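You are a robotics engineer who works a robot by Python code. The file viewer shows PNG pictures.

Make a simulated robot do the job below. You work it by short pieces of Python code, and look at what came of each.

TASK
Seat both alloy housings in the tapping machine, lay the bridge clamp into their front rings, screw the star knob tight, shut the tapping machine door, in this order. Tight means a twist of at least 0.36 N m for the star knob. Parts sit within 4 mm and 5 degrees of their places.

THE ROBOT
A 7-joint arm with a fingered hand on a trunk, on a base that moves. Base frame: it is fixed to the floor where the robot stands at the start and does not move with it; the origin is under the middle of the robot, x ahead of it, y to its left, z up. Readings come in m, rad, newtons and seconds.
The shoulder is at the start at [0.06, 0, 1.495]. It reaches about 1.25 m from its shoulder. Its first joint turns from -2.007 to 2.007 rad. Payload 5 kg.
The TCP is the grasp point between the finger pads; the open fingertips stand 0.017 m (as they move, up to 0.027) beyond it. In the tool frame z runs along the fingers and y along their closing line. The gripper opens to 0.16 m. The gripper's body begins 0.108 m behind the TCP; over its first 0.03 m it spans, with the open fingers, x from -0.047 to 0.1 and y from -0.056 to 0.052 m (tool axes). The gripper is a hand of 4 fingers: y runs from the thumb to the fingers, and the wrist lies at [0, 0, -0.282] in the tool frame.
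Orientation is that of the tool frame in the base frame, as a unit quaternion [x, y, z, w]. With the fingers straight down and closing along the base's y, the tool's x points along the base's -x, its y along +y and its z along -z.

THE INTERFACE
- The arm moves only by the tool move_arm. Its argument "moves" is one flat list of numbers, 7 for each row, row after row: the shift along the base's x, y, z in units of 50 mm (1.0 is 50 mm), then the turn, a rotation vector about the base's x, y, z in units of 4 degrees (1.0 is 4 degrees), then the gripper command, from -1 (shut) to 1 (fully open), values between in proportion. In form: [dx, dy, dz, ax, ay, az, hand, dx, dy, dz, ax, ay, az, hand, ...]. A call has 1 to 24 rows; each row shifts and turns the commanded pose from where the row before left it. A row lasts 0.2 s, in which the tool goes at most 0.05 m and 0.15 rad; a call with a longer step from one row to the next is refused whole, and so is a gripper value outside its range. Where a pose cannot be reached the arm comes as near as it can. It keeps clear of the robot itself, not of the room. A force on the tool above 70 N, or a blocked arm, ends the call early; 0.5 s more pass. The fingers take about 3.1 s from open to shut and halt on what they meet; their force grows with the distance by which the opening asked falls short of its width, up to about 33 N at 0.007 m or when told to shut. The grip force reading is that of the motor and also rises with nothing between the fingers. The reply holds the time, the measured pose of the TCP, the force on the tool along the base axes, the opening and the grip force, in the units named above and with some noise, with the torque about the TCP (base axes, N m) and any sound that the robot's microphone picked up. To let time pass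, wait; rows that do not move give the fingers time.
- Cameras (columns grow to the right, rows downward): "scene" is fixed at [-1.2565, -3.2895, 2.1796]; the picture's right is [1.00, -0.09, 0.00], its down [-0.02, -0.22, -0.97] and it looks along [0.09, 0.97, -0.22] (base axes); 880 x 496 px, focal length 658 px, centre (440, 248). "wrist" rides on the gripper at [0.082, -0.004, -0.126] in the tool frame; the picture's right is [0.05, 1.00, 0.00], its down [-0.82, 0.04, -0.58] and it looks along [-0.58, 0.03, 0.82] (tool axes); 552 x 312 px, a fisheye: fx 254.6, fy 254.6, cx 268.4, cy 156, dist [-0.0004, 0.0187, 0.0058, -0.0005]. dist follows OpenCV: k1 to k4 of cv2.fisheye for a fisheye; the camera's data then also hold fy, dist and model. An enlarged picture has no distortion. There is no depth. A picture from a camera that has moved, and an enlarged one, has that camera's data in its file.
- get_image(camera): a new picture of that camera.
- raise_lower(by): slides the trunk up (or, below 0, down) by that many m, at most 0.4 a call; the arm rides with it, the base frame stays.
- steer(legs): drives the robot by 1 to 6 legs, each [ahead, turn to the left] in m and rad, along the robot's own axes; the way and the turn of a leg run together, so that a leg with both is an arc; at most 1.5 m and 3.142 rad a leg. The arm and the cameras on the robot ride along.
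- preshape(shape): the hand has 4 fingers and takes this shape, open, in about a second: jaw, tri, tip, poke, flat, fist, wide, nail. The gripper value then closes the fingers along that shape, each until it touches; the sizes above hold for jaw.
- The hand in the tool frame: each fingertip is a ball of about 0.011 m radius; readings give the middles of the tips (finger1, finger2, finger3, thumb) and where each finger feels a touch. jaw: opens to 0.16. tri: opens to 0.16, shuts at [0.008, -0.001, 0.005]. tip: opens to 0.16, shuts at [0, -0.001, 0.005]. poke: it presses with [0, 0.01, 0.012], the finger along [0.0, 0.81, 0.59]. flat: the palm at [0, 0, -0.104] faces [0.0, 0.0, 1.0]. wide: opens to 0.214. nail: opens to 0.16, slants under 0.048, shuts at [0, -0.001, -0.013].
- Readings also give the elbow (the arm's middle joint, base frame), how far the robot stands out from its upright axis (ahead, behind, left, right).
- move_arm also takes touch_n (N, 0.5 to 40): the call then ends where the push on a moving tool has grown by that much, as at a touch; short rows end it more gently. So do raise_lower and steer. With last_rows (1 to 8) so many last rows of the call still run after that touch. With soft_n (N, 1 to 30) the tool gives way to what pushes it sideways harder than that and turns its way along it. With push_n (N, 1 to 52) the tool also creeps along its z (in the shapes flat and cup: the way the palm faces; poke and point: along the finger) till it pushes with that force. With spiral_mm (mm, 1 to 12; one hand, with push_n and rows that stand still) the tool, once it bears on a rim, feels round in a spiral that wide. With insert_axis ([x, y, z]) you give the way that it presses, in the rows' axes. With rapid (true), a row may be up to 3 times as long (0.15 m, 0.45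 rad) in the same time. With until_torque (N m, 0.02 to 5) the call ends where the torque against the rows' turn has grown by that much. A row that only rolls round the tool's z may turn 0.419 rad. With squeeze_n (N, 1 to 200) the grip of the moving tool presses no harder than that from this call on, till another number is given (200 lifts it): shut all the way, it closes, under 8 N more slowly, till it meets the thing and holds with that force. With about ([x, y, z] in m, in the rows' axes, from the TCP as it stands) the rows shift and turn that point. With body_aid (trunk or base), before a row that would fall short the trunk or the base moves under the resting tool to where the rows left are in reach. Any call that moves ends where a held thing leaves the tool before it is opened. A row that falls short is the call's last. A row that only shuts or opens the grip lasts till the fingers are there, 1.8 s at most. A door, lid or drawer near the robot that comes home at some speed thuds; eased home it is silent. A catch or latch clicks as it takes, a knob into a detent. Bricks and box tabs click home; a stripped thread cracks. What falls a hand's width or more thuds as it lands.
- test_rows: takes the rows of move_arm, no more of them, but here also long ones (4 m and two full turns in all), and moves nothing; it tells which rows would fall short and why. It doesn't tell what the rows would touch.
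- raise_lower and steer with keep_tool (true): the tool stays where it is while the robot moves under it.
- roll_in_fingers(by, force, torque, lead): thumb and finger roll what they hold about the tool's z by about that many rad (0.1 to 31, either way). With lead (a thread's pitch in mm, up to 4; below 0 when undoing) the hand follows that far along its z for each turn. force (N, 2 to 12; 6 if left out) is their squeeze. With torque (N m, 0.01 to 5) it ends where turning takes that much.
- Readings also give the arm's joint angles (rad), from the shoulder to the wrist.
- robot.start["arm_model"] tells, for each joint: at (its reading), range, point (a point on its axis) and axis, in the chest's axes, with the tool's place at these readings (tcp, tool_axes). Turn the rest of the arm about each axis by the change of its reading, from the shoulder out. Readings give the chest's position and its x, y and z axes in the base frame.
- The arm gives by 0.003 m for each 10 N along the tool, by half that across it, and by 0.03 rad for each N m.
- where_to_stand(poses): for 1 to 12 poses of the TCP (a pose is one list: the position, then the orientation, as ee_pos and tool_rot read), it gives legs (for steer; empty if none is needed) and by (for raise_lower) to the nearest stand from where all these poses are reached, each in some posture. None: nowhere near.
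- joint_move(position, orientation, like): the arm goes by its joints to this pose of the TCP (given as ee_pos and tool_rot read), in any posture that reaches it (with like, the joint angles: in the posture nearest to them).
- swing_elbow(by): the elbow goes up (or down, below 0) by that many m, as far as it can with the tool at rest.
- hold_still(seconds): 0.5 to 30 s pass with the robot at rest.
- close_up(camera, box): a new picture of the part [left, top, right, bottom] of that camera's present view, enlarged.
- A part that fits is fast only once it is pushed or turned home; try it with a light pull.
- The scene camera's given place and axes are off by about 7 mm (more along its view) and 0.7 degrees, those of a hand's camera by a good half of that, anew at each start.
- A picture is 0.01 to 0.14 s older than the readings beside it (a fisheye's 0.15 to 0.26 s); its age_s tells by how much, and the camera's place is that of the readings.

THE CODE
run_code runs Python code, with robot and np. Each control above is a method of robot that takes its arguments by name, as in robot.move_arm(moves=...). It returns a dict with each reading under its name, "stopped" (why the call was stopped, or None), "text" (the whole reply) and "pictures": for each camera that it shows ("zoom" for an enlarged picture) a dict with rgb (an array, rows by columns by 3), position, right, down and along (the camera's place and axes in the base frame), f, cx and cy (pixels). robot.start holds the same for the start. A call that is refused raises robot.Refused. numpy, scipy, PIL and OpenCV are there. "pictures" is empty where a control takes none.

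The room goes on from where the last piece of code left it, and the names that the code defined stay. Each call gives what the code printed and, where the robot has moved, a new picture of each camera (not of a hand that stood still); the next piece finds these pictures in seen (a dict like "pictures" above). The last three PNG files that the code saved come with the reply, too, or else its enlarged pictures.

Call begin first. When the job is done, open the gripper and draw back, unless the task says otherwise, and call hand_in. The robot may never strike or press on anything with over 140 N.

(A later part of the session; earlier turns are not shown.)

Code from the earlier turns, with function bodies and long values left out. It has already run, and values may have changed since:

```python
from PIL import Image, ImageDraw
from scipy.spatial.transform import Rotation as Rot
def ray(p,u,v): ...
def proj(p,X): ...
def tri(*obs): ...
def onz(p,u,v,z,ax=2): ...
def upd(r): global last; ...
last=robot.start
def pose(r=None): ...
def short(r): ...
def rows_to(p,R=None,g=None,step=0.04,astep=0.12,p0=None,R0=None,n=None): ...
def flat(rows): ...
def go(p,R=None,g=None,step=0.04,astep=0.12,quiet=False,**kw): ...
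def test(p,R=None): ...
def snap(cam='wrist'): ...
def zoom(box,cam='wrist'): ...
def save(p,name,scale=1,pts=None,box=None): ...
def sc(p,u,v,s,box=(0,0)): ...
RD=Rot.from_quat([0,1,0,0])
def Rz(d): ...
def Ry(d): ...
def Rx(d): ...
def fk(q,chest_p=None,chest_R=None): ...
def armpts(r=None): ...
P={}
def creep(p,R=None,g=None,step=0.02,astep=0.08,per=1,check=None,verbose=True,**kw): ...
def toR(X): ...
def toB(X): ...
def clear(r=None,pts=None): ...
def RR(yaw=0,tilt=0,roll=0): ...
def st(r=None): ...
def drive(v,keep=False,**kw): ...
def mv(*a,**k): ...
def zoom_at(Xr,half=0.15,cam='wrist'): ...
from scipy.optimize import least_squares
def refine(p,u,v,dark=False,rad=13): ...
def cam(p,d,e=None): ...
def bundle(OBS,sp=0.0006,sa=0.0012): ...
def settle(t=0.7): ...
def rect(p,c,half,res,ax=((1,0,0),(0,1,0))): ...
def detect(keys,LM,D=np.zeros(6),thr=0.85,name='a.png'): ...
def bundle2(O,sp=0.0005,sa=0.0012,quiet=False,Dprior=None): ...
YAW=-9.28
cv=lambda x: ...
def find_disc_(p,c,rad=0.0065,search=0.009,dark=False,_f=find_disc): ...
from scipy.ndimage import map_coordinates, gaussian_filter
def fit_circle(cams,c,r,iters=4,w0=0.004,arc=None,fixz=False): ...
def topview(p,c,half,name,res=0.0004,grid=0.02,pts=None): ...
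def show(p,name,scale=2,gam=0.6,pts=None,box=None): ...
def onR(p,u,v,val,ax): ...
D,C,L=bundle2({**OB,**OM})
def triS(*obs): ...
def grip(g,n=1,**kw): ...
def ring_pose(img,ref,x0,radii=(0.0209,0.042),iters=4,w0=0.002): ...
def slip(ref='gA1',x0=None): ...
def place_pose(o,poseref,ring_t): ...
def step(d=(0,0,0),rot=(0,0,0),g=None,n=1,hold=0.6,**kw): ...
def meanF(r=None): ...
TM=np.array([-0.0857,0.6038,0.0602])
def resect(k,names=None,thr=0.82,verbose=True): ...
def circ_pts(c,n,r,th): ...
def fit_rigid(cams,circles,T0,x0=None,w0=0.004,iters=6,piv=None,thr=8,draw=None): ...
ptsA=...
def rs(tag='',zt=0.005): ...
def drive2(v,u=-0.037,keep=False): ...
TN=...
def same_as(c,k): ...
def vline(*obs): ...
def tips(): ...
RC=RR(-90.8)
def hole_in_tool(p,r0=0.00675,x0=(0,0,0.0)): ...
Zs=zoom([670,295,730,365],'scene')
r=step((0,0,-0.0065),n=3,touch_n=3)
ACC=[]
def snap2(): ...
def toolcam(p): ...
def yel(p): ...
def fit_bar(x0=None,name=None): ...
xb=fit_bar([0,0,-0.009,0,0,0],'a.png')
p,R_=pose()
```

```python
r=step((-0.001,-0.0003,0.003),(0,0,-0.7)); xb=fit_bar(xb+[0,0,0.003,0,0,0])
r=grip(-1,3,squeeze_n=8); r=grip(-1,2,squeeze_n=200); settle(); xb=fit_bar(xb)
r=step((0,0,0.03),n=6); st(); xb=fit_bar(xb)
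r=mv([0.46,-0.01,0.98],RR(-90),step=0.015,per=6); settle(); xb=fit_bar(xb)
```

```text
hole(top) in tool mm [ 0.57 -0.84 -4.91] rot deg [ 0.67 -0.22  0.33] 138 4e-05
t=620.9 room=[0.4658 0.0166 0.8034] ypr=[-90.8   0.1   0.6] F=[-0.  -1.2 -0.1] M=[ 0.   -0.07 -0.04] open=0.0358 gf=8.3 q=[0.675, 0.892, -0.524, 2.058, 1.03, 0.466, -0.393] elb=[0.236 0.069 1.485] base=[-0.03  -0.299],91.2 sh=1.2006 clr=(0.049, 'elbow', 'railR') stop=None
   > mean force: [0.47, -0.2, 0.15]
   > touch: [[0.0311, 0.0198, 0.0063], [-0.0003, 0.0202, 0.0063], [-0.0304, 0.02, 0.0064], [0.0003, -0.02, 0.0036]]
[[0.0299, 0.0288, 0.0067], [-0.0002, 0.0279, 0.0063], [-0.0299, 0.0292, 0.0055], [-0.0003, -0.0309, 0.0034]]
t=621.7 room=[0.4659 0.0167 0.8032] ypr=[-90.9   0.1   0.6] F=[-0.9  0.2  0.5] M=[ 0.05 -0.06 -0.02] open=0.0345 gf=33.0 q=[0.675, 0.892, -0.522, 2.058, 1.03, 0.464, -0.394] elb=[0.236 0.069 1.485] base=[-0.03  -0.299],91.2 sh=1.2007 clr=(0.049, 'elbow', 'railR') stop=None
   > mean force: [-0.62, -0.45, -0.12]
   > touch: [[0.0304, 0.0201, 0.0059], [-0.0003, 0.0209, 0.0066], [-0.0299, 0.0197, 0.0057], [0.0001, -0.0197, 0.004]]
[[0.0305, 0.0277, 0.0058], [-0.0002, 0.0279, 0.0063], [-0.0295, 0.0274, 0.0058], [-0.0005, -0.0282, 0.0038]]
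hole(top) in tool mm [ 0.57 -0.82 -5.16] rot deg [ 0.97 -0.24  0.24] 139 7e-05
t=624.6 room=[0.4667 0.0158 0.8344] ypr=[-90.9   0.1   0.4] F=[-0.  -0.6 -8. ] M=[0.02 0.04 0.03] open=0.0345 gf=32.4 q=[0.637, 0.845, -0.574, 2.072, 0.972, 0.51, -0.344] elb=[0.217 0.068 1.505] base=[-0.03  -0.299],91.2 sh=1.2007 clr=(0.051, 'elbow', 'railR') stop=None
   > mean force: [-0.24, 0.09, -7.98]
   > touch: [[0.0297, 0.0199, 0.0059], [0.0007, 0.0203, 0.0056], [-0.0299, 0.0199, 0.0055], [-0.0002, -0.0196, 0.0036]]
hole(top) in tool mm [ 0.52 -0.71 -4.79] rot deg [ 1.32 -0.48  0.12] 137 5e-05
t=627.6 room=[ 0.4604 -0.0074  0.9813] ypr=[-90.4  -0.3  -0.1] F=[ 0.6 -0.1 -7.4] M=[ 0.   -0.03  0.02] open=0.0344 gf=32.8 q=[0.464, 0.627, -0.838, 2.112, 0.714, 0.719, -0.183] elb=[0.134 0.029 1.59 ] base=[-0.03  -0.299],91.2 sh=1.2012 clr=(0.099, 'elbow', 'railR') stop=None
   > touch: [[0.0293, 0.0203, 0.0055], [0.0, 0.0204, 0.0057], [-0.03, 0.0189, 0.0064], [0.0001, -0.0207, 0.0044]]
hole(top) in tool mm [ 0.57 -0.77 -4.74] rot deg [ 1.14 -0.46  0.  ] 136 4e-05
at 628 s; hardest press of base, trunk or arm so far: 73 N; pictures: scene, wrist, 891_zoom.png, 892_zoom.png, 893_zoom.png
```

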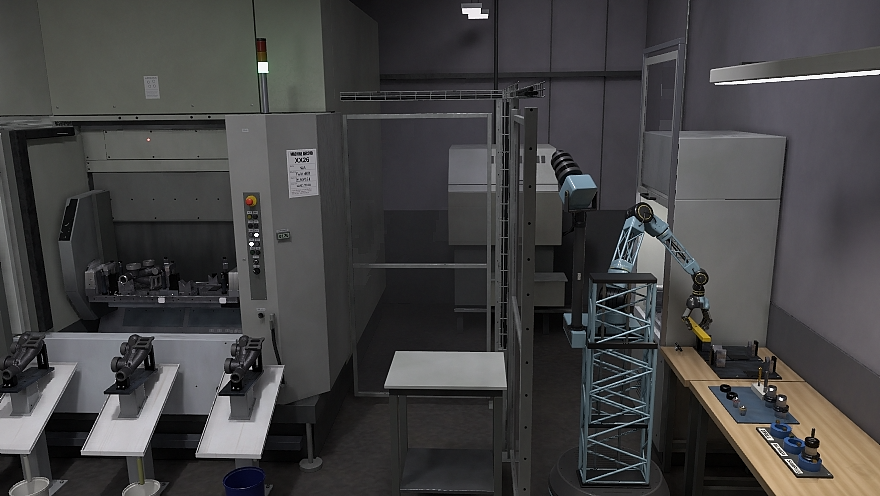

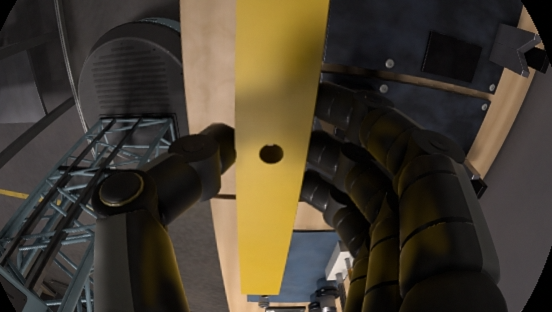

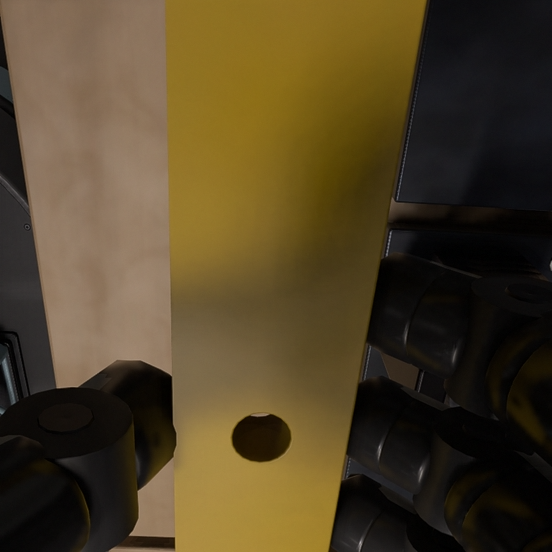

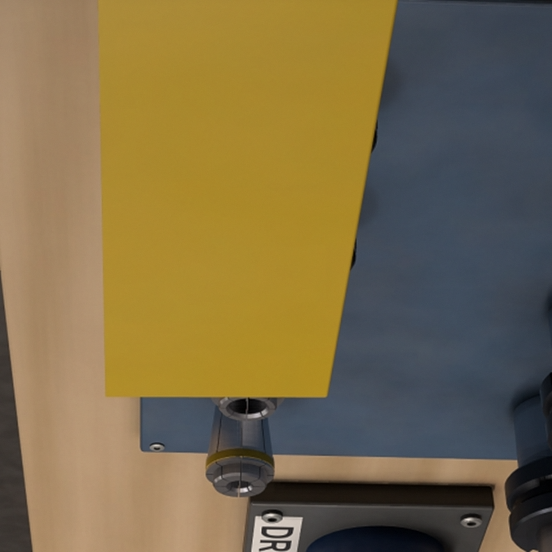

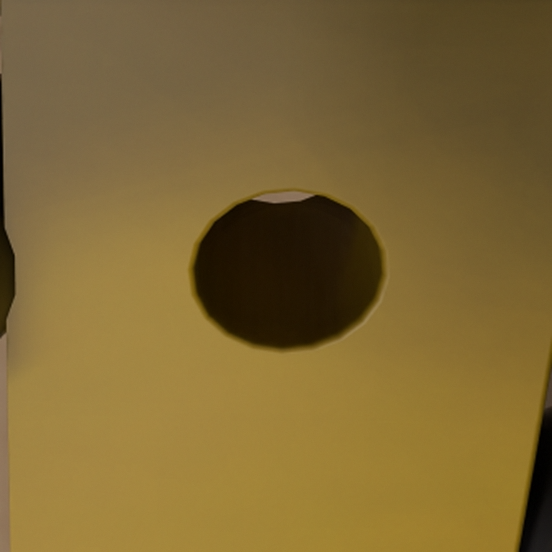

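```python
RC=RR(-90)
r=mv([0.46,-0.01,1.06],RC,step=0.02,per=6)
if r:
    r=drive(-0.47)
    r=mv([0.40,-0.08,1.125],RC,step=0.02,per=8)
if r: r=mv([0.20,-0.01,1.125],RC,step=0.02,per=8)
if r: r=mv([0.14,0.16,1.125],RC,step=0.02,per=8)
if r:
    r=upd(robot.swing_elbow(by=0.04)); st(r)
    r=upd(robot.raise_lower(by=-0.2,keep_tool=True)); st(r)
    r=drive2(0.17)
    r=mv([0.28,0.72,1.125],RC,step=0.02,per=4)
if r: r=mv([0.47,0.664,1.125],RC,step=0.02,per=4)
settle(); xb=fit_bar(xb,'a.png')
```

```text
t=629.8 room=[ 0.4576 -0.0112  1.0592] ypr=[-89.6   0.2  -0. ] F=[-0.3  0.1 -8.4] M=[ 0.04  0.03 -0.03] open=0.0344 gf=32.8 q=[0.36, 0.517, -0.974, 2.084, 0.586, 0.84, -0.099] elb=[ 0.09  -0.003  1.624] base=[-0.03  -0.299],91.2 sh=1.2004 clr=(0.124, 'elbow', 'door') stop=None
   > touch: [[0.0303, 0.0208, 0.0057], [0.0002, 0.0205, 0.0065], [-0.0295, 0.0204, 0.0057], [0.0001, -0.02, 0.0039]]
t=631.5 room=[ 0.4614 -0.1826  1.0603] ypr=[-89.6   0.2  -0. ] F=[-0.5 -0.8 -8.7] M=[ 0.04 -0.    0.  ] open=0.0344 gf=33.2 q=[0.358, 0.515, -0.976, 2.086, 0.585, 0.841, -0.098] elb=[ 0.093 -0.172  1.625] base=[-0.03  -0.473],90.9 sh=1.2007 clr=(0.289, 'elbow', 'door') stop=None
   > touch: [[0.0305, 0.0194, 0.0066], [-0.0004, 0.02, 0.0063], [-0.0304, 0.0206, 0.0058], [0.0001, -0.0198, 0.0039]]
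t=633.3 room=[ 0.4005 -0.0783  1.1239] ypr=[-90.2   0.    0. ] F=[ 0.5 -1.6 -9.2] M=[ 0.03 -0.04  0.  ] open=0.0344 gf=32.6 q=[0.045, 0.443, -1.079, 2.032, 0.483, 0.948, 0.215] elb=[ 0.016 -0.181  1.643] base=[-0.03  -0.473],90.8 sh=1.2012 clr=(0.204, 'wrist', 'railR') stop=None
   > touch: [[0.0301, 0.0188, 0.006], [0.0001, 0.0193, 0.0057], [-0.0302, 0.02, 0.0067], [0.0002, -0.0205, 0.0043]]
t=636.5 room=[ 0.2007 -0.0097  1.1257] ypr=[-89.8   0.1  -0.2] F=[ 0.9 -0.1 -8. ] M=[-0.03  0.01 -0.02] open=0.0344 gf=33.3 q=[-0.553, 0.272, -1.22, 2.218, 0.344, 0.86, 0.702] elb=[-0.074 -0.267  1.677] base=[-0.03  -0.473],90.8 sh=1.2015 clr=(0.169, 'wrist', 'railR') stop=None
   > touch: [[0.0297, 0.019, 0.0056], [-0.0005, 0.0193, 0.0057], [-0.0298, 0.0195, 0.0056], [0.0002, -0.0211, 0.0047]]
t=639.7 room=[0.1368 0.1599 1.1244] ypr=[-89.9   0.    0.2] F=[-0.7  0.5 -8.4] M=[ 0.01 -0.02 -0.02] open=0.0344 gf=33.2 q=[-0.487, 0.538, -1.025, 1.901, 0.538, 1.011, 0.812] elb=[-0.129 -0.153  1.617] base=[-0.03  -0.473],90.8 sh=1.2004 clr=(0.117, 'wrist', 'railR') stop=None
   > touch: [[0.0308, 0.0187, 0.005], [0.0007, 0.0189, 0.0062], [-0.03, 0.02, 0.0062], [-0.0005, -0.0207, 0.004]]
t=641.8 room=[0.1364 0.1603 1.1245] ypr=[-89.9  -0.1   0.2] F=[ 0.  -0.2 -8.4] M=[0.02 0.01 0.03] open=0.0344 gf=32.9 q=[-0.009, 0.36, -0.374, 1.899, 0.157, 0.911, 1.145] elb=[-0.023 -0.198  1.654] base=[-0.03  -0.473],90.9 sh=1.2015 clr=(0.117, 'wrist', 'railR') stop=None
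   > touch: [[0.0299, 0.0185, 0.0058], [-0.0001, 0.0186, 0.0061], [-0.0293, 0.0205, 0.0059], [-0.0002, -0.0208, 0.004]]
t=645.3 room=[0.1377 0.1596 1.1251] ypr=[-89.9   0.    0.2] F=[-0.1 -0.6 -7.9] M=[-0.01 -0.   -0.01] open=0.0344 gf=32.7 q=[-0.03, 0.208, -0.391, 1.637, 0.079, 1.311, 1.213] elb=[-0.019 -0.269  1.482] base=[-0.03  -0.473],90.9 sh=1.0032 clr=(0.116, 'wrist', 'railR') stop=None
   > touch: [[0.0298, 0.0182, 0.006], [0.0, 0.0192, 0.0064], [-0.03, 0.0204, 0.0055], [-0.0004, -0.0216, 0.0037]]
t=648.7 room=[0.1266 0.8038 1.1225] ypr=[-89.9  -0.1   0.2] F=[-0.1  1.5 -7.3] M=[-0.05  0.01 -0.01] open=0.0343 gf=32.9 q=[-0.03, 0.209, -0.391, 1.639, 0.079, 1.309, 1.213] elb=[-0.031  0.375  1.483] base=[-0.038  0.171],91.0 sh=1.0023 clr=(0.169, 'wrist', 'door') stop=None
   > touch: [[0.0297, 0.0195, 0.0057], [-0.0001, 0.0186, 0.0058], [-0.0296, 0.019, 0.0063], [-0.0002, -0.0212, 0.0032]]
t=652.1 room=[0.2782 0.7187 1.1249] ypr=[-89.9   0.    0.2] F=[-1.3  0.2 -8.5] M=[-0.02 -0.   -0.03] open=0.0344 gf=33.3 q=[0.173, 0.19, -0.494, 1.667, 0.091, 1.306, 0.902] elb=[0.001 0.353 1.488] base=[-0.038  0.169],91.0 sh=1.0014 clr=(0.098, 'fore', 'door') stop=None
   > touch: [[0.0295, 0.0195, 0.0058], [0.0005, 0.0188, 0.0053], [-0.03, 0.019, 0.0063], [0.0002, -0.021, 0.0043]]
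t=656.1 room=[0.4695 0.6643 1.1272] ypr=[-89.8   0.1  -0.1] F=[-0.2  0.9 -8.1] M=[ 0.03 -0.06 -0.04] open=0.0344 gf=33.0 q=[0.45, 0.396, -0.609, 1.422, 0.227, 1.395, 0.524] elb=[0.076 0.424 1.449] base=[-0.038  0.169],91.0 sh=1.0015 clr=(0.066, 'fore', 'door') stop=None
   > touch: [[0.0301, 0.0188, 0.0058], [0.0002, 0.0186, 0.0063], [-0.0298, 0.0186, 0.006], [-0.0002, -0.0208, 0.0039]]
hole(top) in tool mm [ 0.63 -1.78 -4.14] rot deg [ 0.04  0.12 -0.31] 138 6e-05
at 657 s; hardest press of base, trunk or arm so far: 73 N; pictures: scene, wrist, a.png
```

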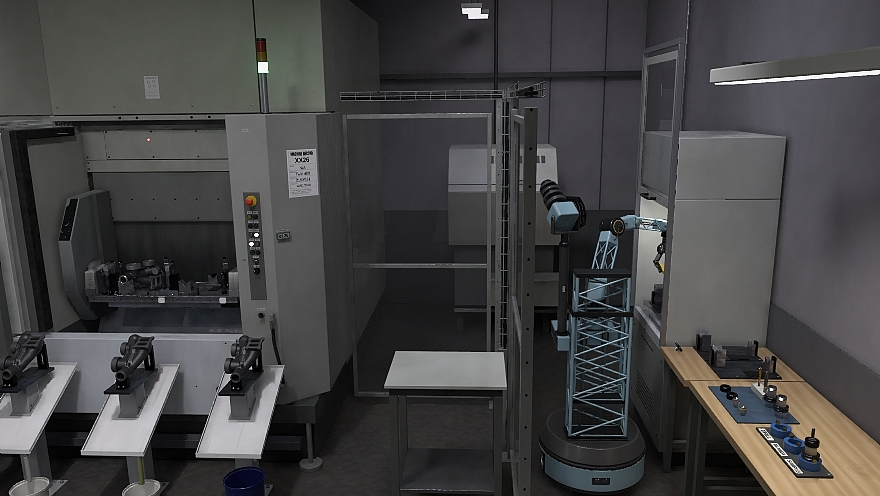

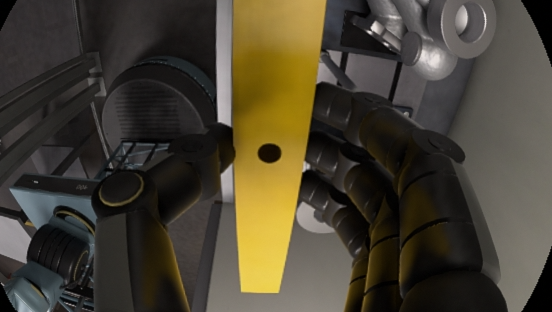

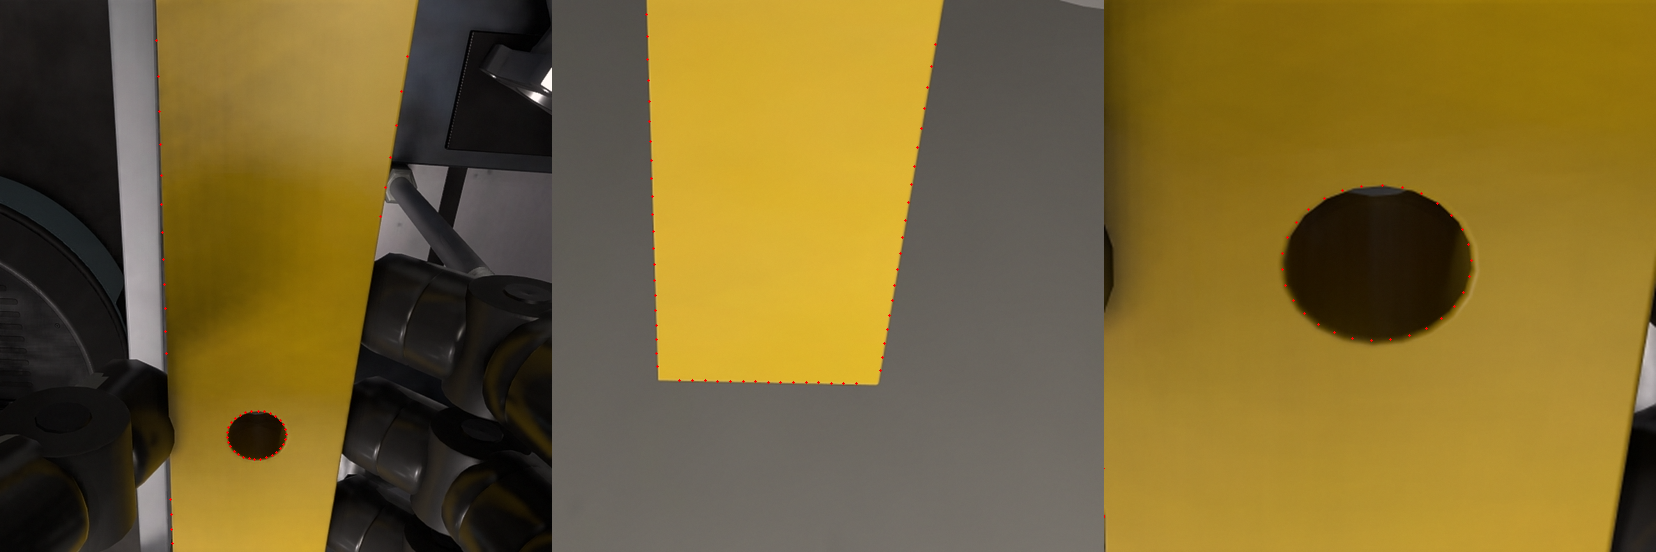

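```python
def bar_room(x):
    p,R_=pose(); Rb=Rz(-YAW)*R_*Rot.from_rotvec(x[3:])
    hb=toR(p+R_.apply(x[:3]))+Rb.apply([0,0,0.02])
    e=(Rb*(Rz(-90)*RD).inv()).as_rotvec(degrees=True)
    return hb,e
HT=np.array([0.5555,0.6637,1.0707])
def bar_state(tag=''):
    global xb
    xb=fit_bar(xb); hb,e=bar_room(xb); print(tag,'hole bottom - stud top mm',((hb-HT)*1000).round(1),'rot',e.round(2),'F',meanF().round(1),'M',toR(last['moment']).round(2)); return hb-HT,e
d,e=bar_state()
p0=toR(pose()[0])
r=mv([p0[0]-d[0],p0[1]-d[1],1.12],Rz(YAW)*Rot.from_rotvec(-e,degrees=True)*Rz(-YAW)*pose()[1],step=0.012,per=4,touch_n=4)
settle(); d,e=bar_state()
ds=[]
for dz in [-0.008,-0.006,-0.005,-0.004]:
    r=step((0,0,dz),n=2,touch_n=3); d,e=bar_state(); ds.append(np.r_[d,e])
print(np.mean(ds,0))
P['cz']=zoom([200,150,340,312]); show(P['cz'],'a.png',gam=0.8)
```

```text
hole(top) in tool mm [ 0.58 -1.77 -4.08] rot deg [-0.01  0.11 -0.3 ] 138 6e-05
 hole bottom - stud top mm [-87.5   0.8  40.3] rot [ 0.11 -0.01  0.5 ] F [ 0.2  0.1 -7.9] M [-0.03 -0.01  0.02]
t=662.0 room=[0.558  0.6624 1.1198] ypr=[-90.4  -0.1  -0.2] F=[ 0.2  0.5 -7.2] M=[ 0.02 -0.01  0.  ] open=0.0344 gf=32.7 q=[0.473, 0.623, -0.862, 1.204, 0.459, 1.51, 0.332] elb=[0.127 0.497 1.393] base=[-0.038  0.168],91.0 sh=1.0013 clr=(0.088, 'elbow', 'door') stop=None
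   > touch: [[0.0296, 0.0188, 0.0064], [-0.0004, 0.0187, 0.0065], [-0.03, 0.0195, 0.0067], [-0.0002, -0.0208, 0.004]]
hole(top) in tool mm [ 0.55 -1.76 -3.95] rot deg [-0.03  0.1  -0.29] 138 5e-05
 hole bottom - stud top mm [ 0.7 -0.7 33.1] rot [-0.08  0.12 -0.08] F [ 0.  -0.1 -8.3] M [ 0.   -0.02 -0.02]
hole(top) in tool mm [ 0.49 -1.74 -3.83] rot deg [ 0.02  0.07 -0.29] 138 4e-05
 hole bottom - stud top mm [ 1.4 -1.5 24.2] rot [-0.1   0.17 -0.09] F [-0.  -0.1 -7.8] M [ 0.   -0.03 -0.02]
hole(top) in tool mm [ 0.53 -1.75 -3.88] rot deg [ 0.05  0.08 -0.29] 138 4e-05
 hole bottom - stud top mm [ 1.7 -0.3 19. ] rot [-0.09  0.19 -0.08] F [ 0.   0.1 -7.9] M [-0.02 -0.01 -0.01]
hole(top) in tool mm [ 0.49 -1.74 -3.82] rot deg [-0.    0.07 -0.29] 138 4e-05
 hole bottom - stud top mm [ 0.6  0.6 13.3] rot [-0.1   0.15 -0.08] F [-0.  -0.3 -7.9] M [-0.01  0.01  0.01]
hole(top) in tool mm [ 0.49 -1.76 -3.82] rot deg [ 0.04  0.08 -0.3 ] 138 5e-05
 hole bottom - stud top mm [ 1.  -0.1  8.7] rot [-0.1   0.19 -0.08] F [-0.1  0.2 -8. ] M [ 0.02 -0.02 -0.01]
[ 0.0012 -0.0003  0.0163 -0.0979  0.1735 -0.0811]
at 669 s; hardest press of base, trunk or arm so far: 73 N; pictures: scene, wrist, a.png
```

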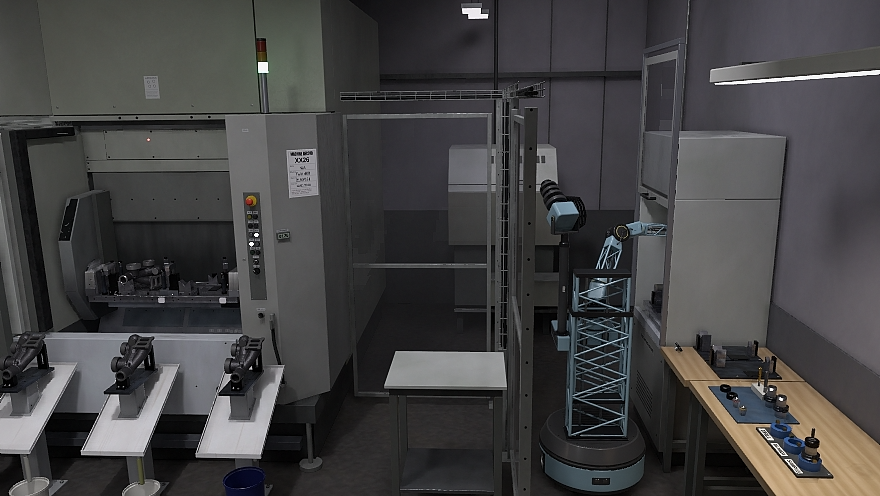

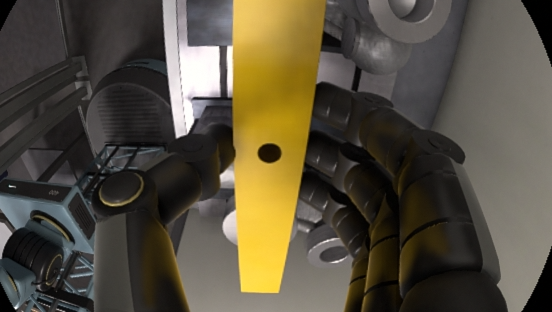

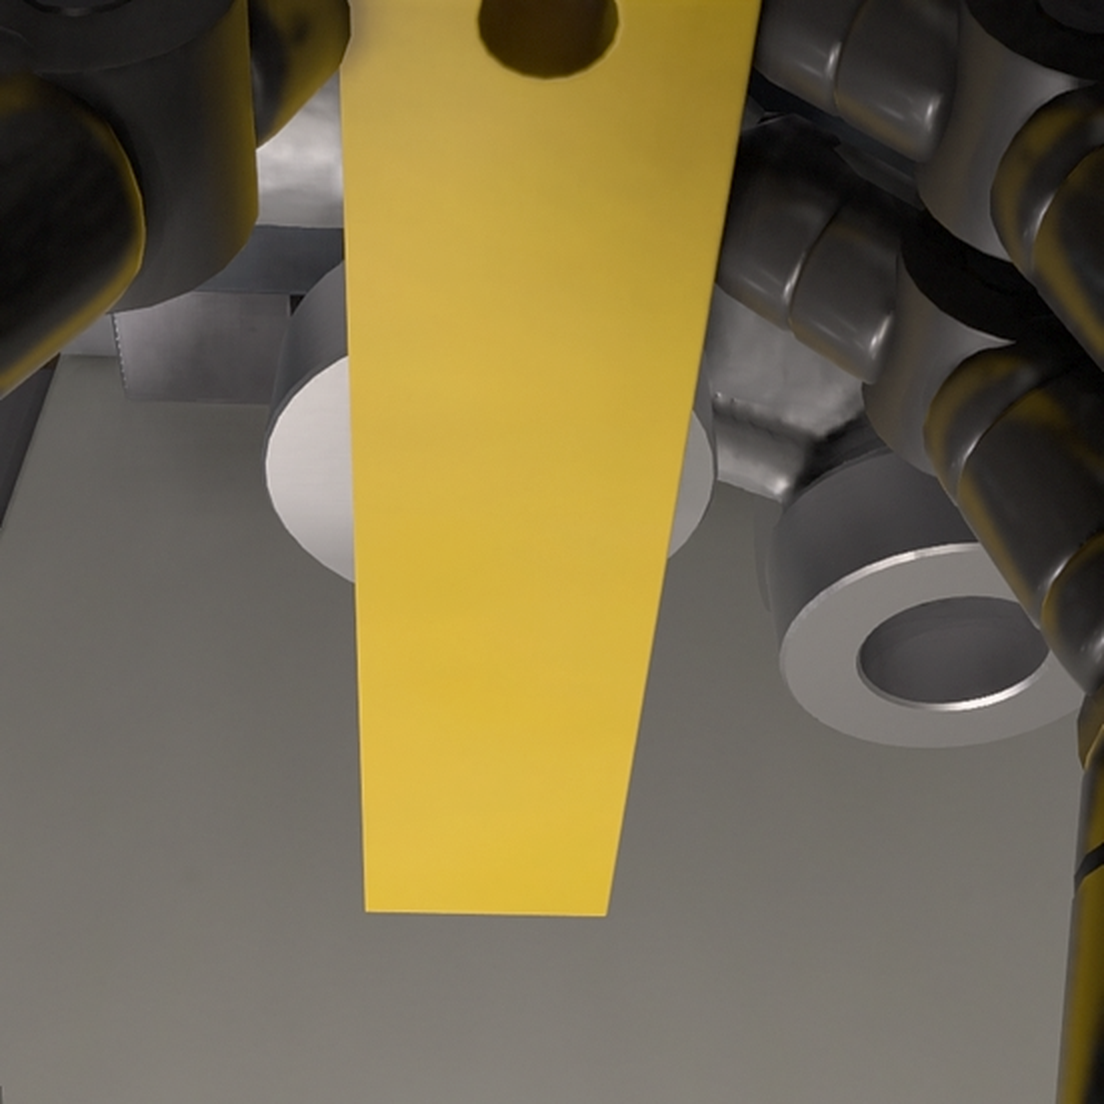

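```python
q=toolcam(P['cz']); Rb=Rot.from_rotvec(xb[3:])
RS=[ray(*sc(q,*uv,2)) for uv in [(265,467),(714,468),(349,356),(355,581),(668,556),(694,411),(290,400),(290,538),(703,512)]]
O=Rb.inv().apply(np.array([a for a,b in RS])-xb[:3]); Dd=Rb.inv().apply(np.array([b for a,b in RS]))
def res(y):
    Q=O+Dd*((y[2]-O[:,2])/Dd[:,2])[:,None]; return np.r_[np.hypot(Q[:,0]-y[0],Q[:,1]-y[1])-0.042]
s=least_squares(res,[-0.15,0,0.062]); print(s.x,s.fun)
s=least_squares(lambda y:res(np.r_[y,0.0622]),[-0.15,0]); print(s.x,s.fun)
```

```text
[-0.1489 -0.0018  0.0629] [ 0.      0.0002 -0.0003 -0.0006 -0.0001  0.      0.0001  0.0007 -0.    ]
[-0.148  -0.0018] [-0.0002  0.     -0.0005 -0.0007 -0.0003 -0.0001 -0.0001  0.0005 -0.0002]
at 669 s; hardest press of base, trunk or arm so far: 73 N; pictures: none, as the robot has not moved
```

```python
import io,contextlib
def bs(tag=''):
    with contextlib.redirect_stdout(io.StringIO()): d,e=bar_state()
    print(tag,'d mm',(d*1000).round(1),'rot',e.round(2),'F',meanF().round(1),'M',toR(last['moment']).round(2),'inhand',(xb[:3]*1000).round(1),np.degrees(xb[3:]).round(1)); return d,e
r=step((-0.0014,0.0006,-0.003),(0,-0.15,0),n=1,touch_n=3); d,e=bs()
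for i in range(12):
    r=step((0,0,-0.0025),touch_n=4); d,e=bs()
    if meanF()[2]>-5.5 or np.linalg.norm(meanF()[:2])>3: break
```

```text
d mm [-0.8  1.1  5.1] rot [-0.1   0.14 -0.08] F [-0.2  0.1 -8. ] M [ 0.   -0.02 -0.05] inhand [ 0.5 -1.7 -3.8] [-0.   0.1 -0.3]
 d mm [-1.3 -0.2  3.9] rot [-0.09  0.13 -0.08] F [ 0.1 -0.3 -8. ] M [-0.03 -0.01 -0.01] inhand [ 0.5 -1.7 -3.8] [-0.   0.1 -0.3]
 d mm [-2.9 -0.   2.1] rot [-0.09  0.12 -0.08] F [-0.4 -0.2 -8.2] M [-0.02 -0.01  0.  ] inhand [ 0.5 -1.7 -3.8] [-0.   0.1 -0.3]
 d mm [-0.3  0.2 -0.6] rot [-0.09  0.14 -0.08] F [ 0.1 -0.2 -8. ] M [-0.01  0.01  0.01] inhand [ 0.5 -1.7 -3.9] [-0.   0.1 -0.3]
 d mm [-1.   0.4 -3.8] rot [-0.35  0.48 -0.06] F [-1.2  0.  -7.9] M [-0.    0.03 -0.02] inhand [ 0.5 -1.8 -3.8] [ 0.2 -0.3 -0.3]
 d mm [-0.1 -0.6 -6.8] rot [-0.36  0.47 -0.03] F [-2.  -0.1 -8.1] M [ 0.01  0.03 -0.02] inhand [ 0.6 -1.8 -3.8] [ 0.2 -0.3 -0.3]
 d mm [-0.8  0.1 -8.3] rot [-0.33  0.51 -0.02] F [-2.2 -0.1 -7.2] M [-0.02  0.06  0.  ] inhand [ 0.6 -1.8 -3.9] [ 0.3 -0.2 -0.4]
 d mm [ -1.   -0.3 -10.7] rot [-0.42  0.46 -0.02] F [-2.   0.9 -7.5] M [-0.03  0.04  0.01] inhand [ 0.7 -1.8 -3.8] [ 0.3 -0.2 -0.4]
 d mm [ -1.5   0.1 -14.2] rot [-0.46  0.39  0.03] F [-2.4 -0.2 -7.6] M [-0.01 -0.    0.  ] inhand [ 0.6 -1.9 -3.6] [ 0.2 -0.3 -0.4]
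 d mm [ -0.5  -0.8 -15.8] rot [-0.41  0.39  0.03] F [-2.5  0.8 -7.2] M [ 0.03  0.01 -0.02] inhand [ 0.6 -1.9 -3.6] [ 0.2 -0.2 -0.4]
 d mm [ -0.5  -0.4 -17.9] rot [-0.45  0.39  0.06] F [-2.5 -0.1 -7.2] M [-0.05  0.04 -0.02] inhand [ 0.5 -1.9 -3.5] [ 0.2 -0.3 -0.4]
 d mm [ -1.2  -0.3 -20.6] rot [-0.45  0.38  0.04] F [-2.4  0.2 -7.1] M [-0.01 -0.03 -0.01] inhand [ 0.6 -1.9 -3.5] [ 0.2 -0.3 -0.4]
 d mm [ -0.2  -1.1 -24.2] rot [-0.29  0.39  0.19] F [-2.3 -0.2 -7.9] M [-0.01 -0.03  0.  ] inhand [ 0.6 -1.9 -3.4] [ 0.2 -0.1 -0.6]
at 685 s; hardest press of base, trunk or arm so far: 73 N; pictures: scene, wrist, 1016_zoom.png, 1017_zoom.png, 1018_zoom.png
```

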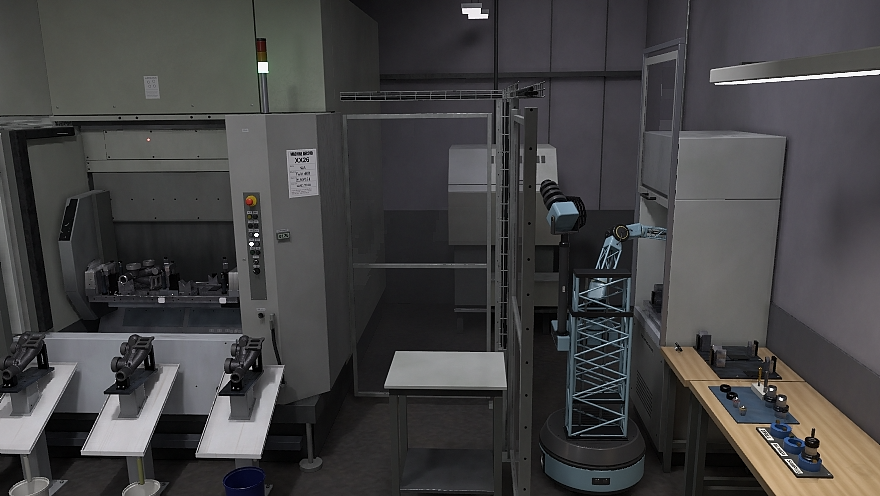

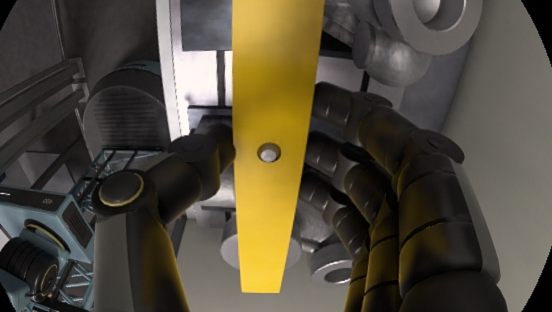

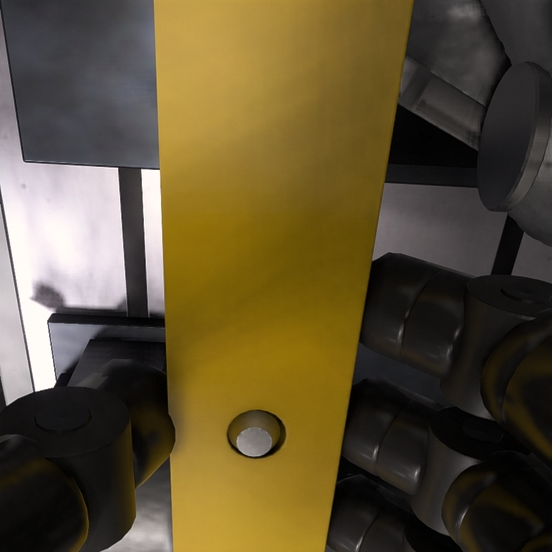

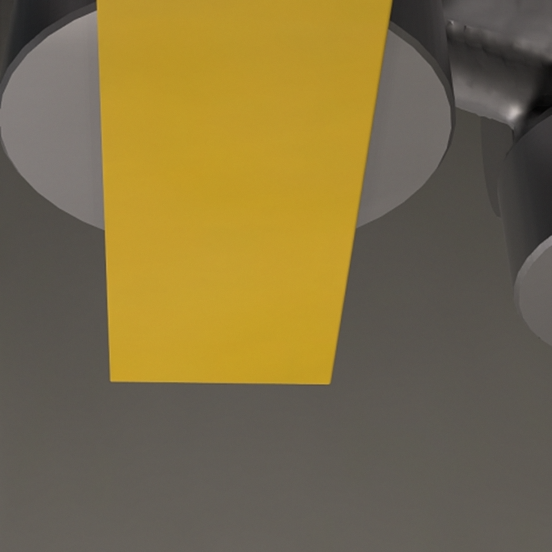

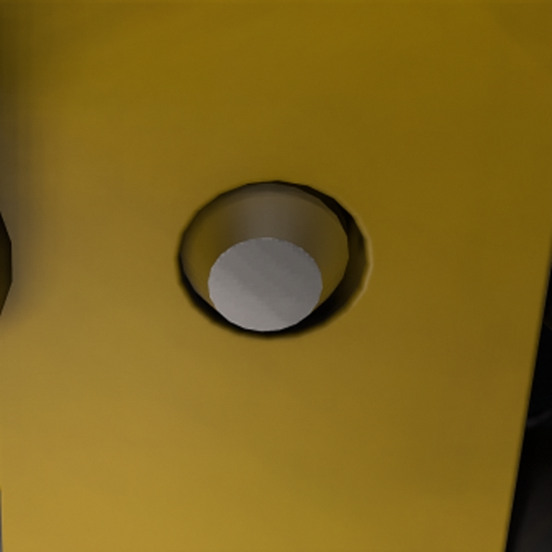

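```python
r=step((-0.0011,0,-0.001),(0.2,-0.2,-0.1),touch_n=4); d,e=bs()
for i in range(10):
    r=step((0,0,-0.002),touch_n=5); d,e=bs()
    if meanF()[2]>-1.5 or np.linalg.norm(meanF()[:2])>4: break
```

```text
d mm [ -1.7  -0.4 -24.7] rot [-0.23  0.52  0.21] F [ 0.4 -0.5 -8. ] M [-0.02 -0.03 -0.01] inhand [ 0.6 -1.8 -3.5] [ 0.4 -0.1 -0.6]
 d mm [ -1.5   0.6 -26.6] rot [-0.2   0.73  0.19] F [ 0.1  0.1 -7.6] M [ 0.   -0.03  0.01] inhand [ 0.8 -1.7 -3.6] [ 0.6 -0.  -0.6]
 d mm [ -2.1  -0.5 -30.7] rot [-0.17  0.93  0.21] F [ 0.5 -0.3 -8.2] M [ 0.   -0.01 -0.02] inhand [ 0.8 -1.7 -3.7] [ 0.8  0.  -0.6]
 d mm [ -3.6   1.  -31.8] rot [-0.16  0.81  0.2 ] F [ 0.  -0.3 -8.1] M [0.02 0.02 0.  ] inhand [ 0.8 -1.7 -3.7] [ 0.7  0.  -0.6]
 d mm [ -1.9   0.4 -34. ] rot [-0.17  0.76  0.21] F [ 0.1 -0.1 -7.7] M [ 0.   -0.03 -0.01] inhand [ 0.8 -1.7 -3.7] [ 0.6  0.  -0.6]
 d mm [ -1.9   1.  -34. ] rot [-0.12  0.6   0.22] F [ 0.7  1.4 -3.7] M [ 0.02 -0.09 -0.01] inhand [ 0.9 -1.7 -3.8] [ 0.5 -0.  -0.6]
 d mm [ -1.9   0.9 -34.1] rot [-0.2   0.19  0.32] F [-1.   0.  -0.2] M [-0.02 -0.1   0.  ] inhand [ 0.8 -1.8 -3.9] [ 0.4 -0.1 -0.6]
at 693 s; hardest press of base, trunk or arm so far: 73 N; pictures: scene, wrist, 1052_zoom.png, 1053_zoom.png, 1054_zoom.png
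```

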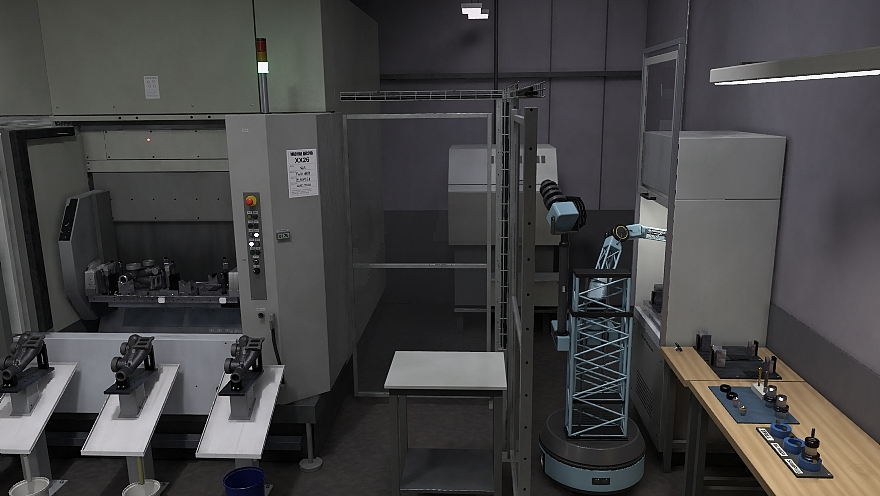

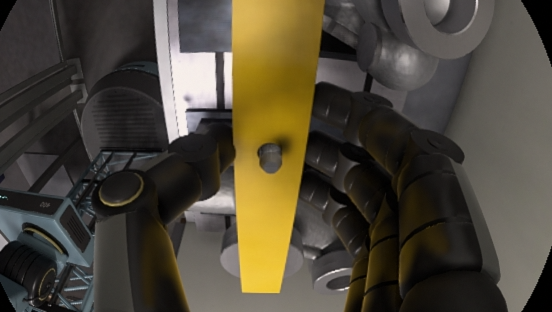

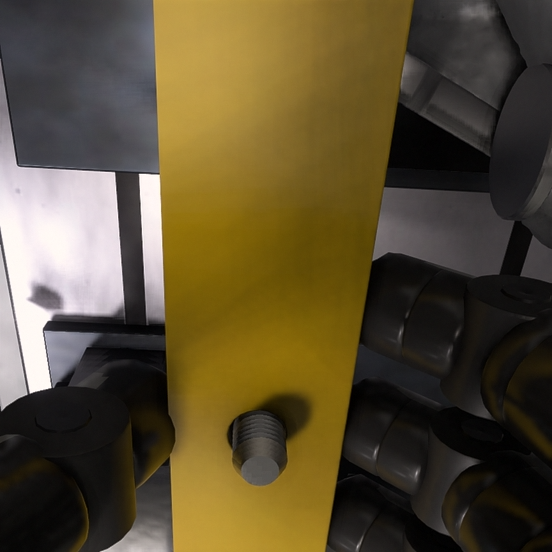

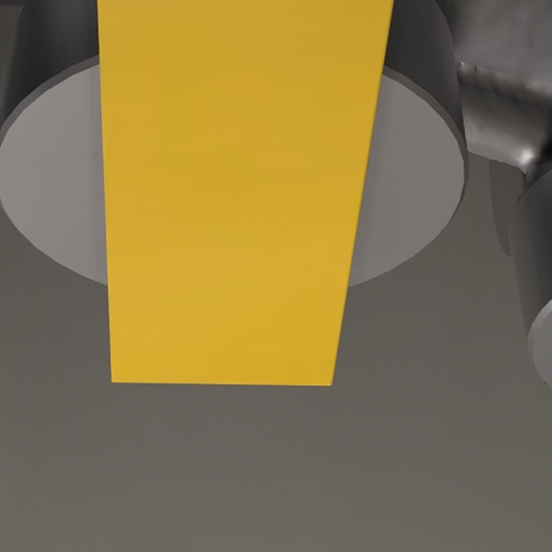

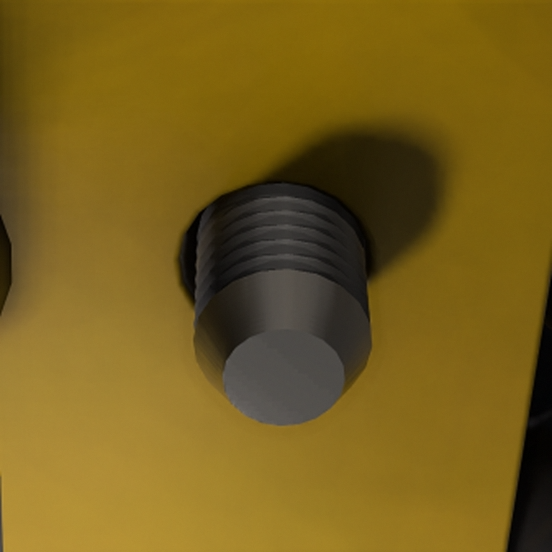

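```python
print('tcp',toR(pose()[0]))
r=grip(-1,1,squeeze_n=4); r=grip(-0.25,2,squeeze_n=200); settle()
p0=toR(pose()[0]); r=mv([p0[0],p0[1],1.11],None,step=0.012,per=6,touch_n=4)
if r: r=mv([0.45,0.664,1.15],RR(-5),g=1.0,per=4)
settle(); P['z1']=zoom_at([0.555,0.664,1.03],0.24); z1=resect('z1','MN')
barpts=np.array([[0.5555+a,0.6637+b,z] for a in (-0.02,0.02) for b in (-0.18,0.18) for z in (1.0372,1.0572)])
show(z1,'a.png',gam=0.8,pts=np.vstack([barpts,ptsA+TM,ptsA+TN]))
```

```text
tcp [0.5555 0.6639 1.0527]
t=693.9 room=[0.5557 0.6638 1.053 ] ypr=[-90.3  -0.1   0.1] F=[ 0.1 -0.6  0.9] M=[-0.06  0.01 -0.03] open=0.0343 gf=7.9 q=[0.454, 0.637, -0.84, 1.33, 0.466, 1.377, 0.314] elb=[0.126 0.505 1.388] base=[-0.038  0.169],91.0 sh=1.0013 clr=(0.112, 'elbow', 'door') stop=None
   > mean force: [-0.86, 0.14, 0.27]
   > touch: [[0.0297, 0.0186, 0.0055], [-0.0003, 0.0188, 0.0066], [-0.0302, 0.0186, 0.0055], [-0.0001, -0.0209, 0.0045]]
[[0.0297, 0.0278, 0.0061], [-0.0007, 0.027, 0.006], [-0.0297, 0.0282, 0.0053], [0.0003, -0.0315, 0.0052]]
t=697.3 room=[0.5568 0.6622 1.0545] ypr=[-90.3  -0.2  -0.1] F=[-0.3 -0.1 -0.5] M=[ 0.01 -0.02  0.01] open=0.0592 gf=0.0 q=[0.456, 0.637, -0.838, 1.326, 0.466, 1.379, 0.312] elb=[0.125 0.507 1.386] base=[-0.038  0.169],91.0 sh=1.0013 clr=(0.112, 'elbow', 'door') stop=None
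   > mean force: [-0.14, -0.01, -0.5]
[[0.03, 0.0409, 0.0057], [-0.0002, 0.0392, 0.007], [-0.0297, 0.0403, 0.0064], [0.0001, -0.0428, 0.0039]]
t=700.6 room=[0.5554 0.6635 1.106 ] ypr=[-90.3  -0.2  -0.1] F=[-0.3  0.4 -0.6] M=[-0.01 -0.01 -0.01] open=0.0592 gf=0.2 q=[0.469, 0.613, -0.841, 1.241, 0.445, 1.475, 0.339] elb=[0.126 0.495 1.394] base=[-0.038  0.169],91.0 sh=1.0013 clr=(0.09, 'elbow', 'door') stop=None
t=705.6 room=[0.4515 0.6637 1.15  ] ypr=[-5.1  0.5  0.4] F=[-0.2  0.2 -0.7] M=[ 0.   -0.01  0.04] open=0.1601 gf=0.0 q=[0.45, 0.353, -0.572, 1.422, 0.201, 1.424, -0.916] elb=[0.07  0.405 1.457] base=[-0.038  0.169],91.0 sh=1.0027 clr=(0.052, 'fore', 'door') stop=None
z1 ['M1', 'M4', 'N1'] corr [ 0.      0.      0.0002 -0.     -0.0003 -0.0005] cost 0.6
at 706 s; hardest press of base, trunk or arm so far: 73 N; pictures: scene, wrist, a.png
```

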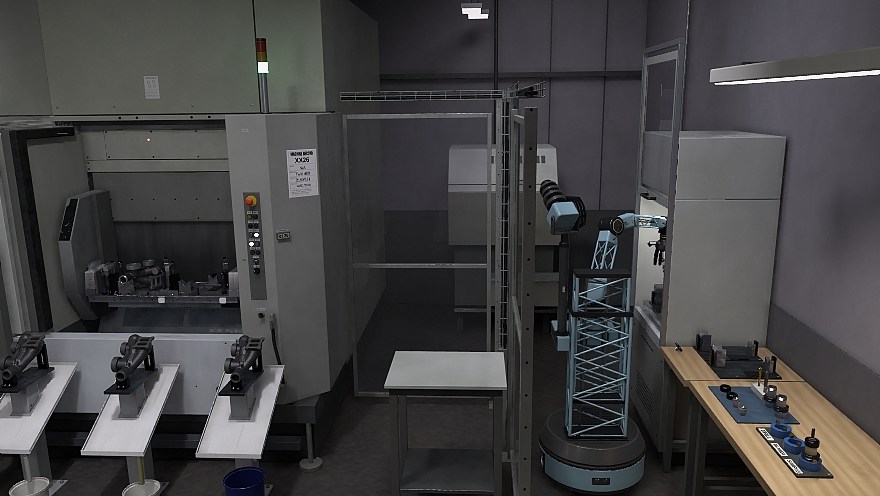

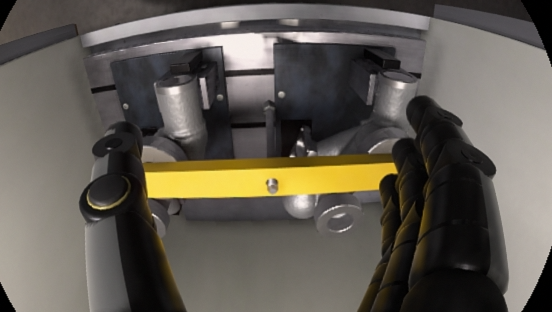

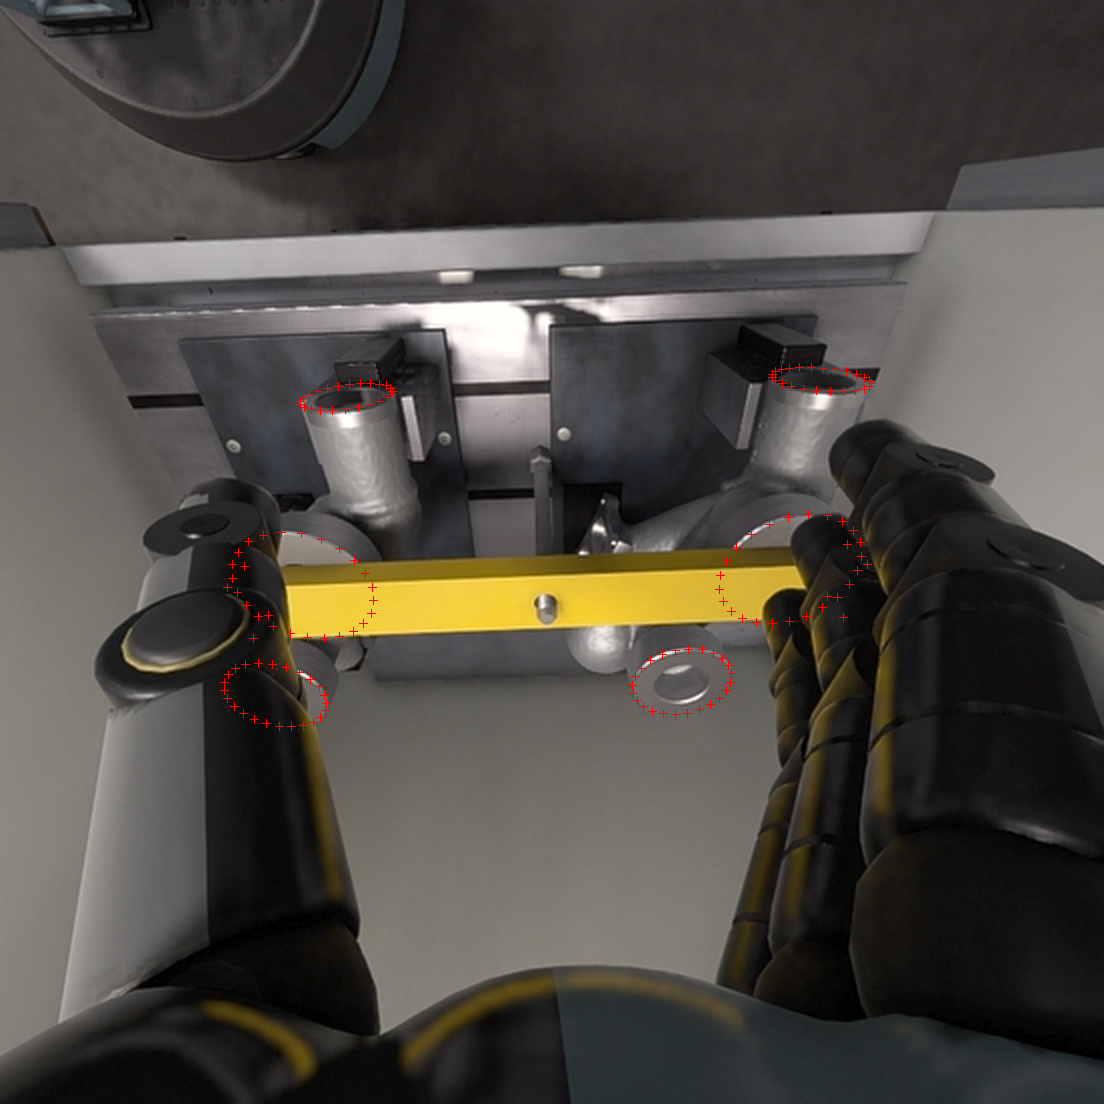

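```python
r=mv([0.30,0.70,1.13],RR(-20))
if r: r=mv([0.13,0.80,1.12],RR(-20))
if r:
    r=upd(robot.raise_lower(by=0.2,keep_tool=True)); st(r)
    r=upd(robot.swing_elbow(by=0.04)); st(r)
    r=drive2(-0.50)
    r=mv([0.22,0.04,1.08],RR(-10))
if r: r=mv([0.36,0.05,0.98],RR(0))
if r:
    settle(); P['k1']=zoom_at([0.40,0.11,0.80],0.05); P['k1b']=zoom_at([0.5,0.05,0.80],0.16)
    show(P['k1'],'a.png',gam=0.55)
```

```text
t=708.5 room=[0.2986 0.7015 1.1284] ypr=[-19.8  -0.3   0.2] F=[-0.4 -0.9  0.3] M=[ 0.01  0.   -0.02] open=0.1601 gf=0.0 q=[0.175, 0.185, -0.538, 1.669, 0.094, 1.311, -0.368] elb=[0.004 0.351 1.484] base=[-0.038  0.168],90.9 sh=1.0027 clr=(0.089, 'fore', 'door') stop=None
t=711.5 room=[0.1302 0.7994 1.1209] ypr=[-20.    0.2  -0.3] F=[ 0.1 -0.9  0.6] M=[ 0.01 -0.01  0.02] open=0.1601 gf=0.1 q=[-0.033, 0.213, -0.407, 1.641, 0.089, 1.311, -0.021] elb=[-0.031  0.375  1.481] base=[-0.038  0.168],90.9 sh=1.0027 clr=(0.166, 'wrist', 'door') stop=None
t=715.1 room=[0.1306 0.7992 1.1184] ypr=[-20.    0.3  -0.3] F=[ 0.2 -0.1  0.1] M=[-0.01  0.02  0.01] open=0.1601 gf=0.0 q=[-0.031, 0.372, -0.417, 1.904, 0.192, 0.909, -0.113] elb=[-0.033  0.447  1.652] base=[-0.038  0.169],91.0 sh=1.2018 clr=(0.159, 'fore', 'door') stop=None
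t=715.5 room=[0.1301 0.7993 1.1199] ypr=[-20.    0.3  -0.3] F=[ 0.5 -0.1  0.1] M=[-0.    0.03 -0.01] open=0.1601 gf=0.2 q=[-0.031, 0.372, -0.417, 1.902, 0.192, 0.909, -0.113] elb=[-0.031  0.446  1.654] base=[-0.038  0.169],91.0 sh=1.2018 clr=(0.159, 'fore', 'door') stop=None
   > out of reach, approached as far as the arm can: row 1
t=719.4 room=[0.1415 0.1348 1.1205] ypr=[-21.1   0.2  -0.2] F=[-0.4  0.3 -0.6] M=[-0.03 -0.01  0.  ] open=0.1601 gf=0.1 q=[-0.031, 0.372, -0.417, 1.902, 0.192, 0.909, -0.113] elb=[-0.03  -0.213  1.652] base=[-0.034 -0.491],90.1 sh=1.2027 clr=(0.117, 'wrist', 'railR') stop=None
t=721.5 room=[0.222  0.0395 1.0791] ypr=[-9.9  0.   0. ] F=[-0.   0.3 -0.9] M=[ 0.   -0.03  0.  ] open=0.1601 gf=0.0 q=[0.155, 0.325, -0.407, 2.08, 0.183, 0.77, -0.499] elb=[ 0.008 -0.242  1.662] base=[-0.034 -0.491],90.1 sh=1.2031 clr=(0.116, 'wrist', 'railR') stop=None
t=723.9 room=[0.3609 0.0512 0.9798] ypr=[-0.   0.1 -0.2] F=[-0.5 -0.6 -0.3] M=[ 0.03 -0.01  0.03] open=0.1601 gf=0.0 q=[0.454, 0.597, -0.302, 1.899, 0.265, 0.688, -0.913] elb=[ 0.11  -0.155  1.59 ] base=[-0.034 -0.491],90.1 sh=1.2031 clr=(0.073, 'wrist', 'railR') stop=None
at 725 s; hardest press of base, trunk or arm so far: 73 N; pictures: scene, wrist, a.png
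```

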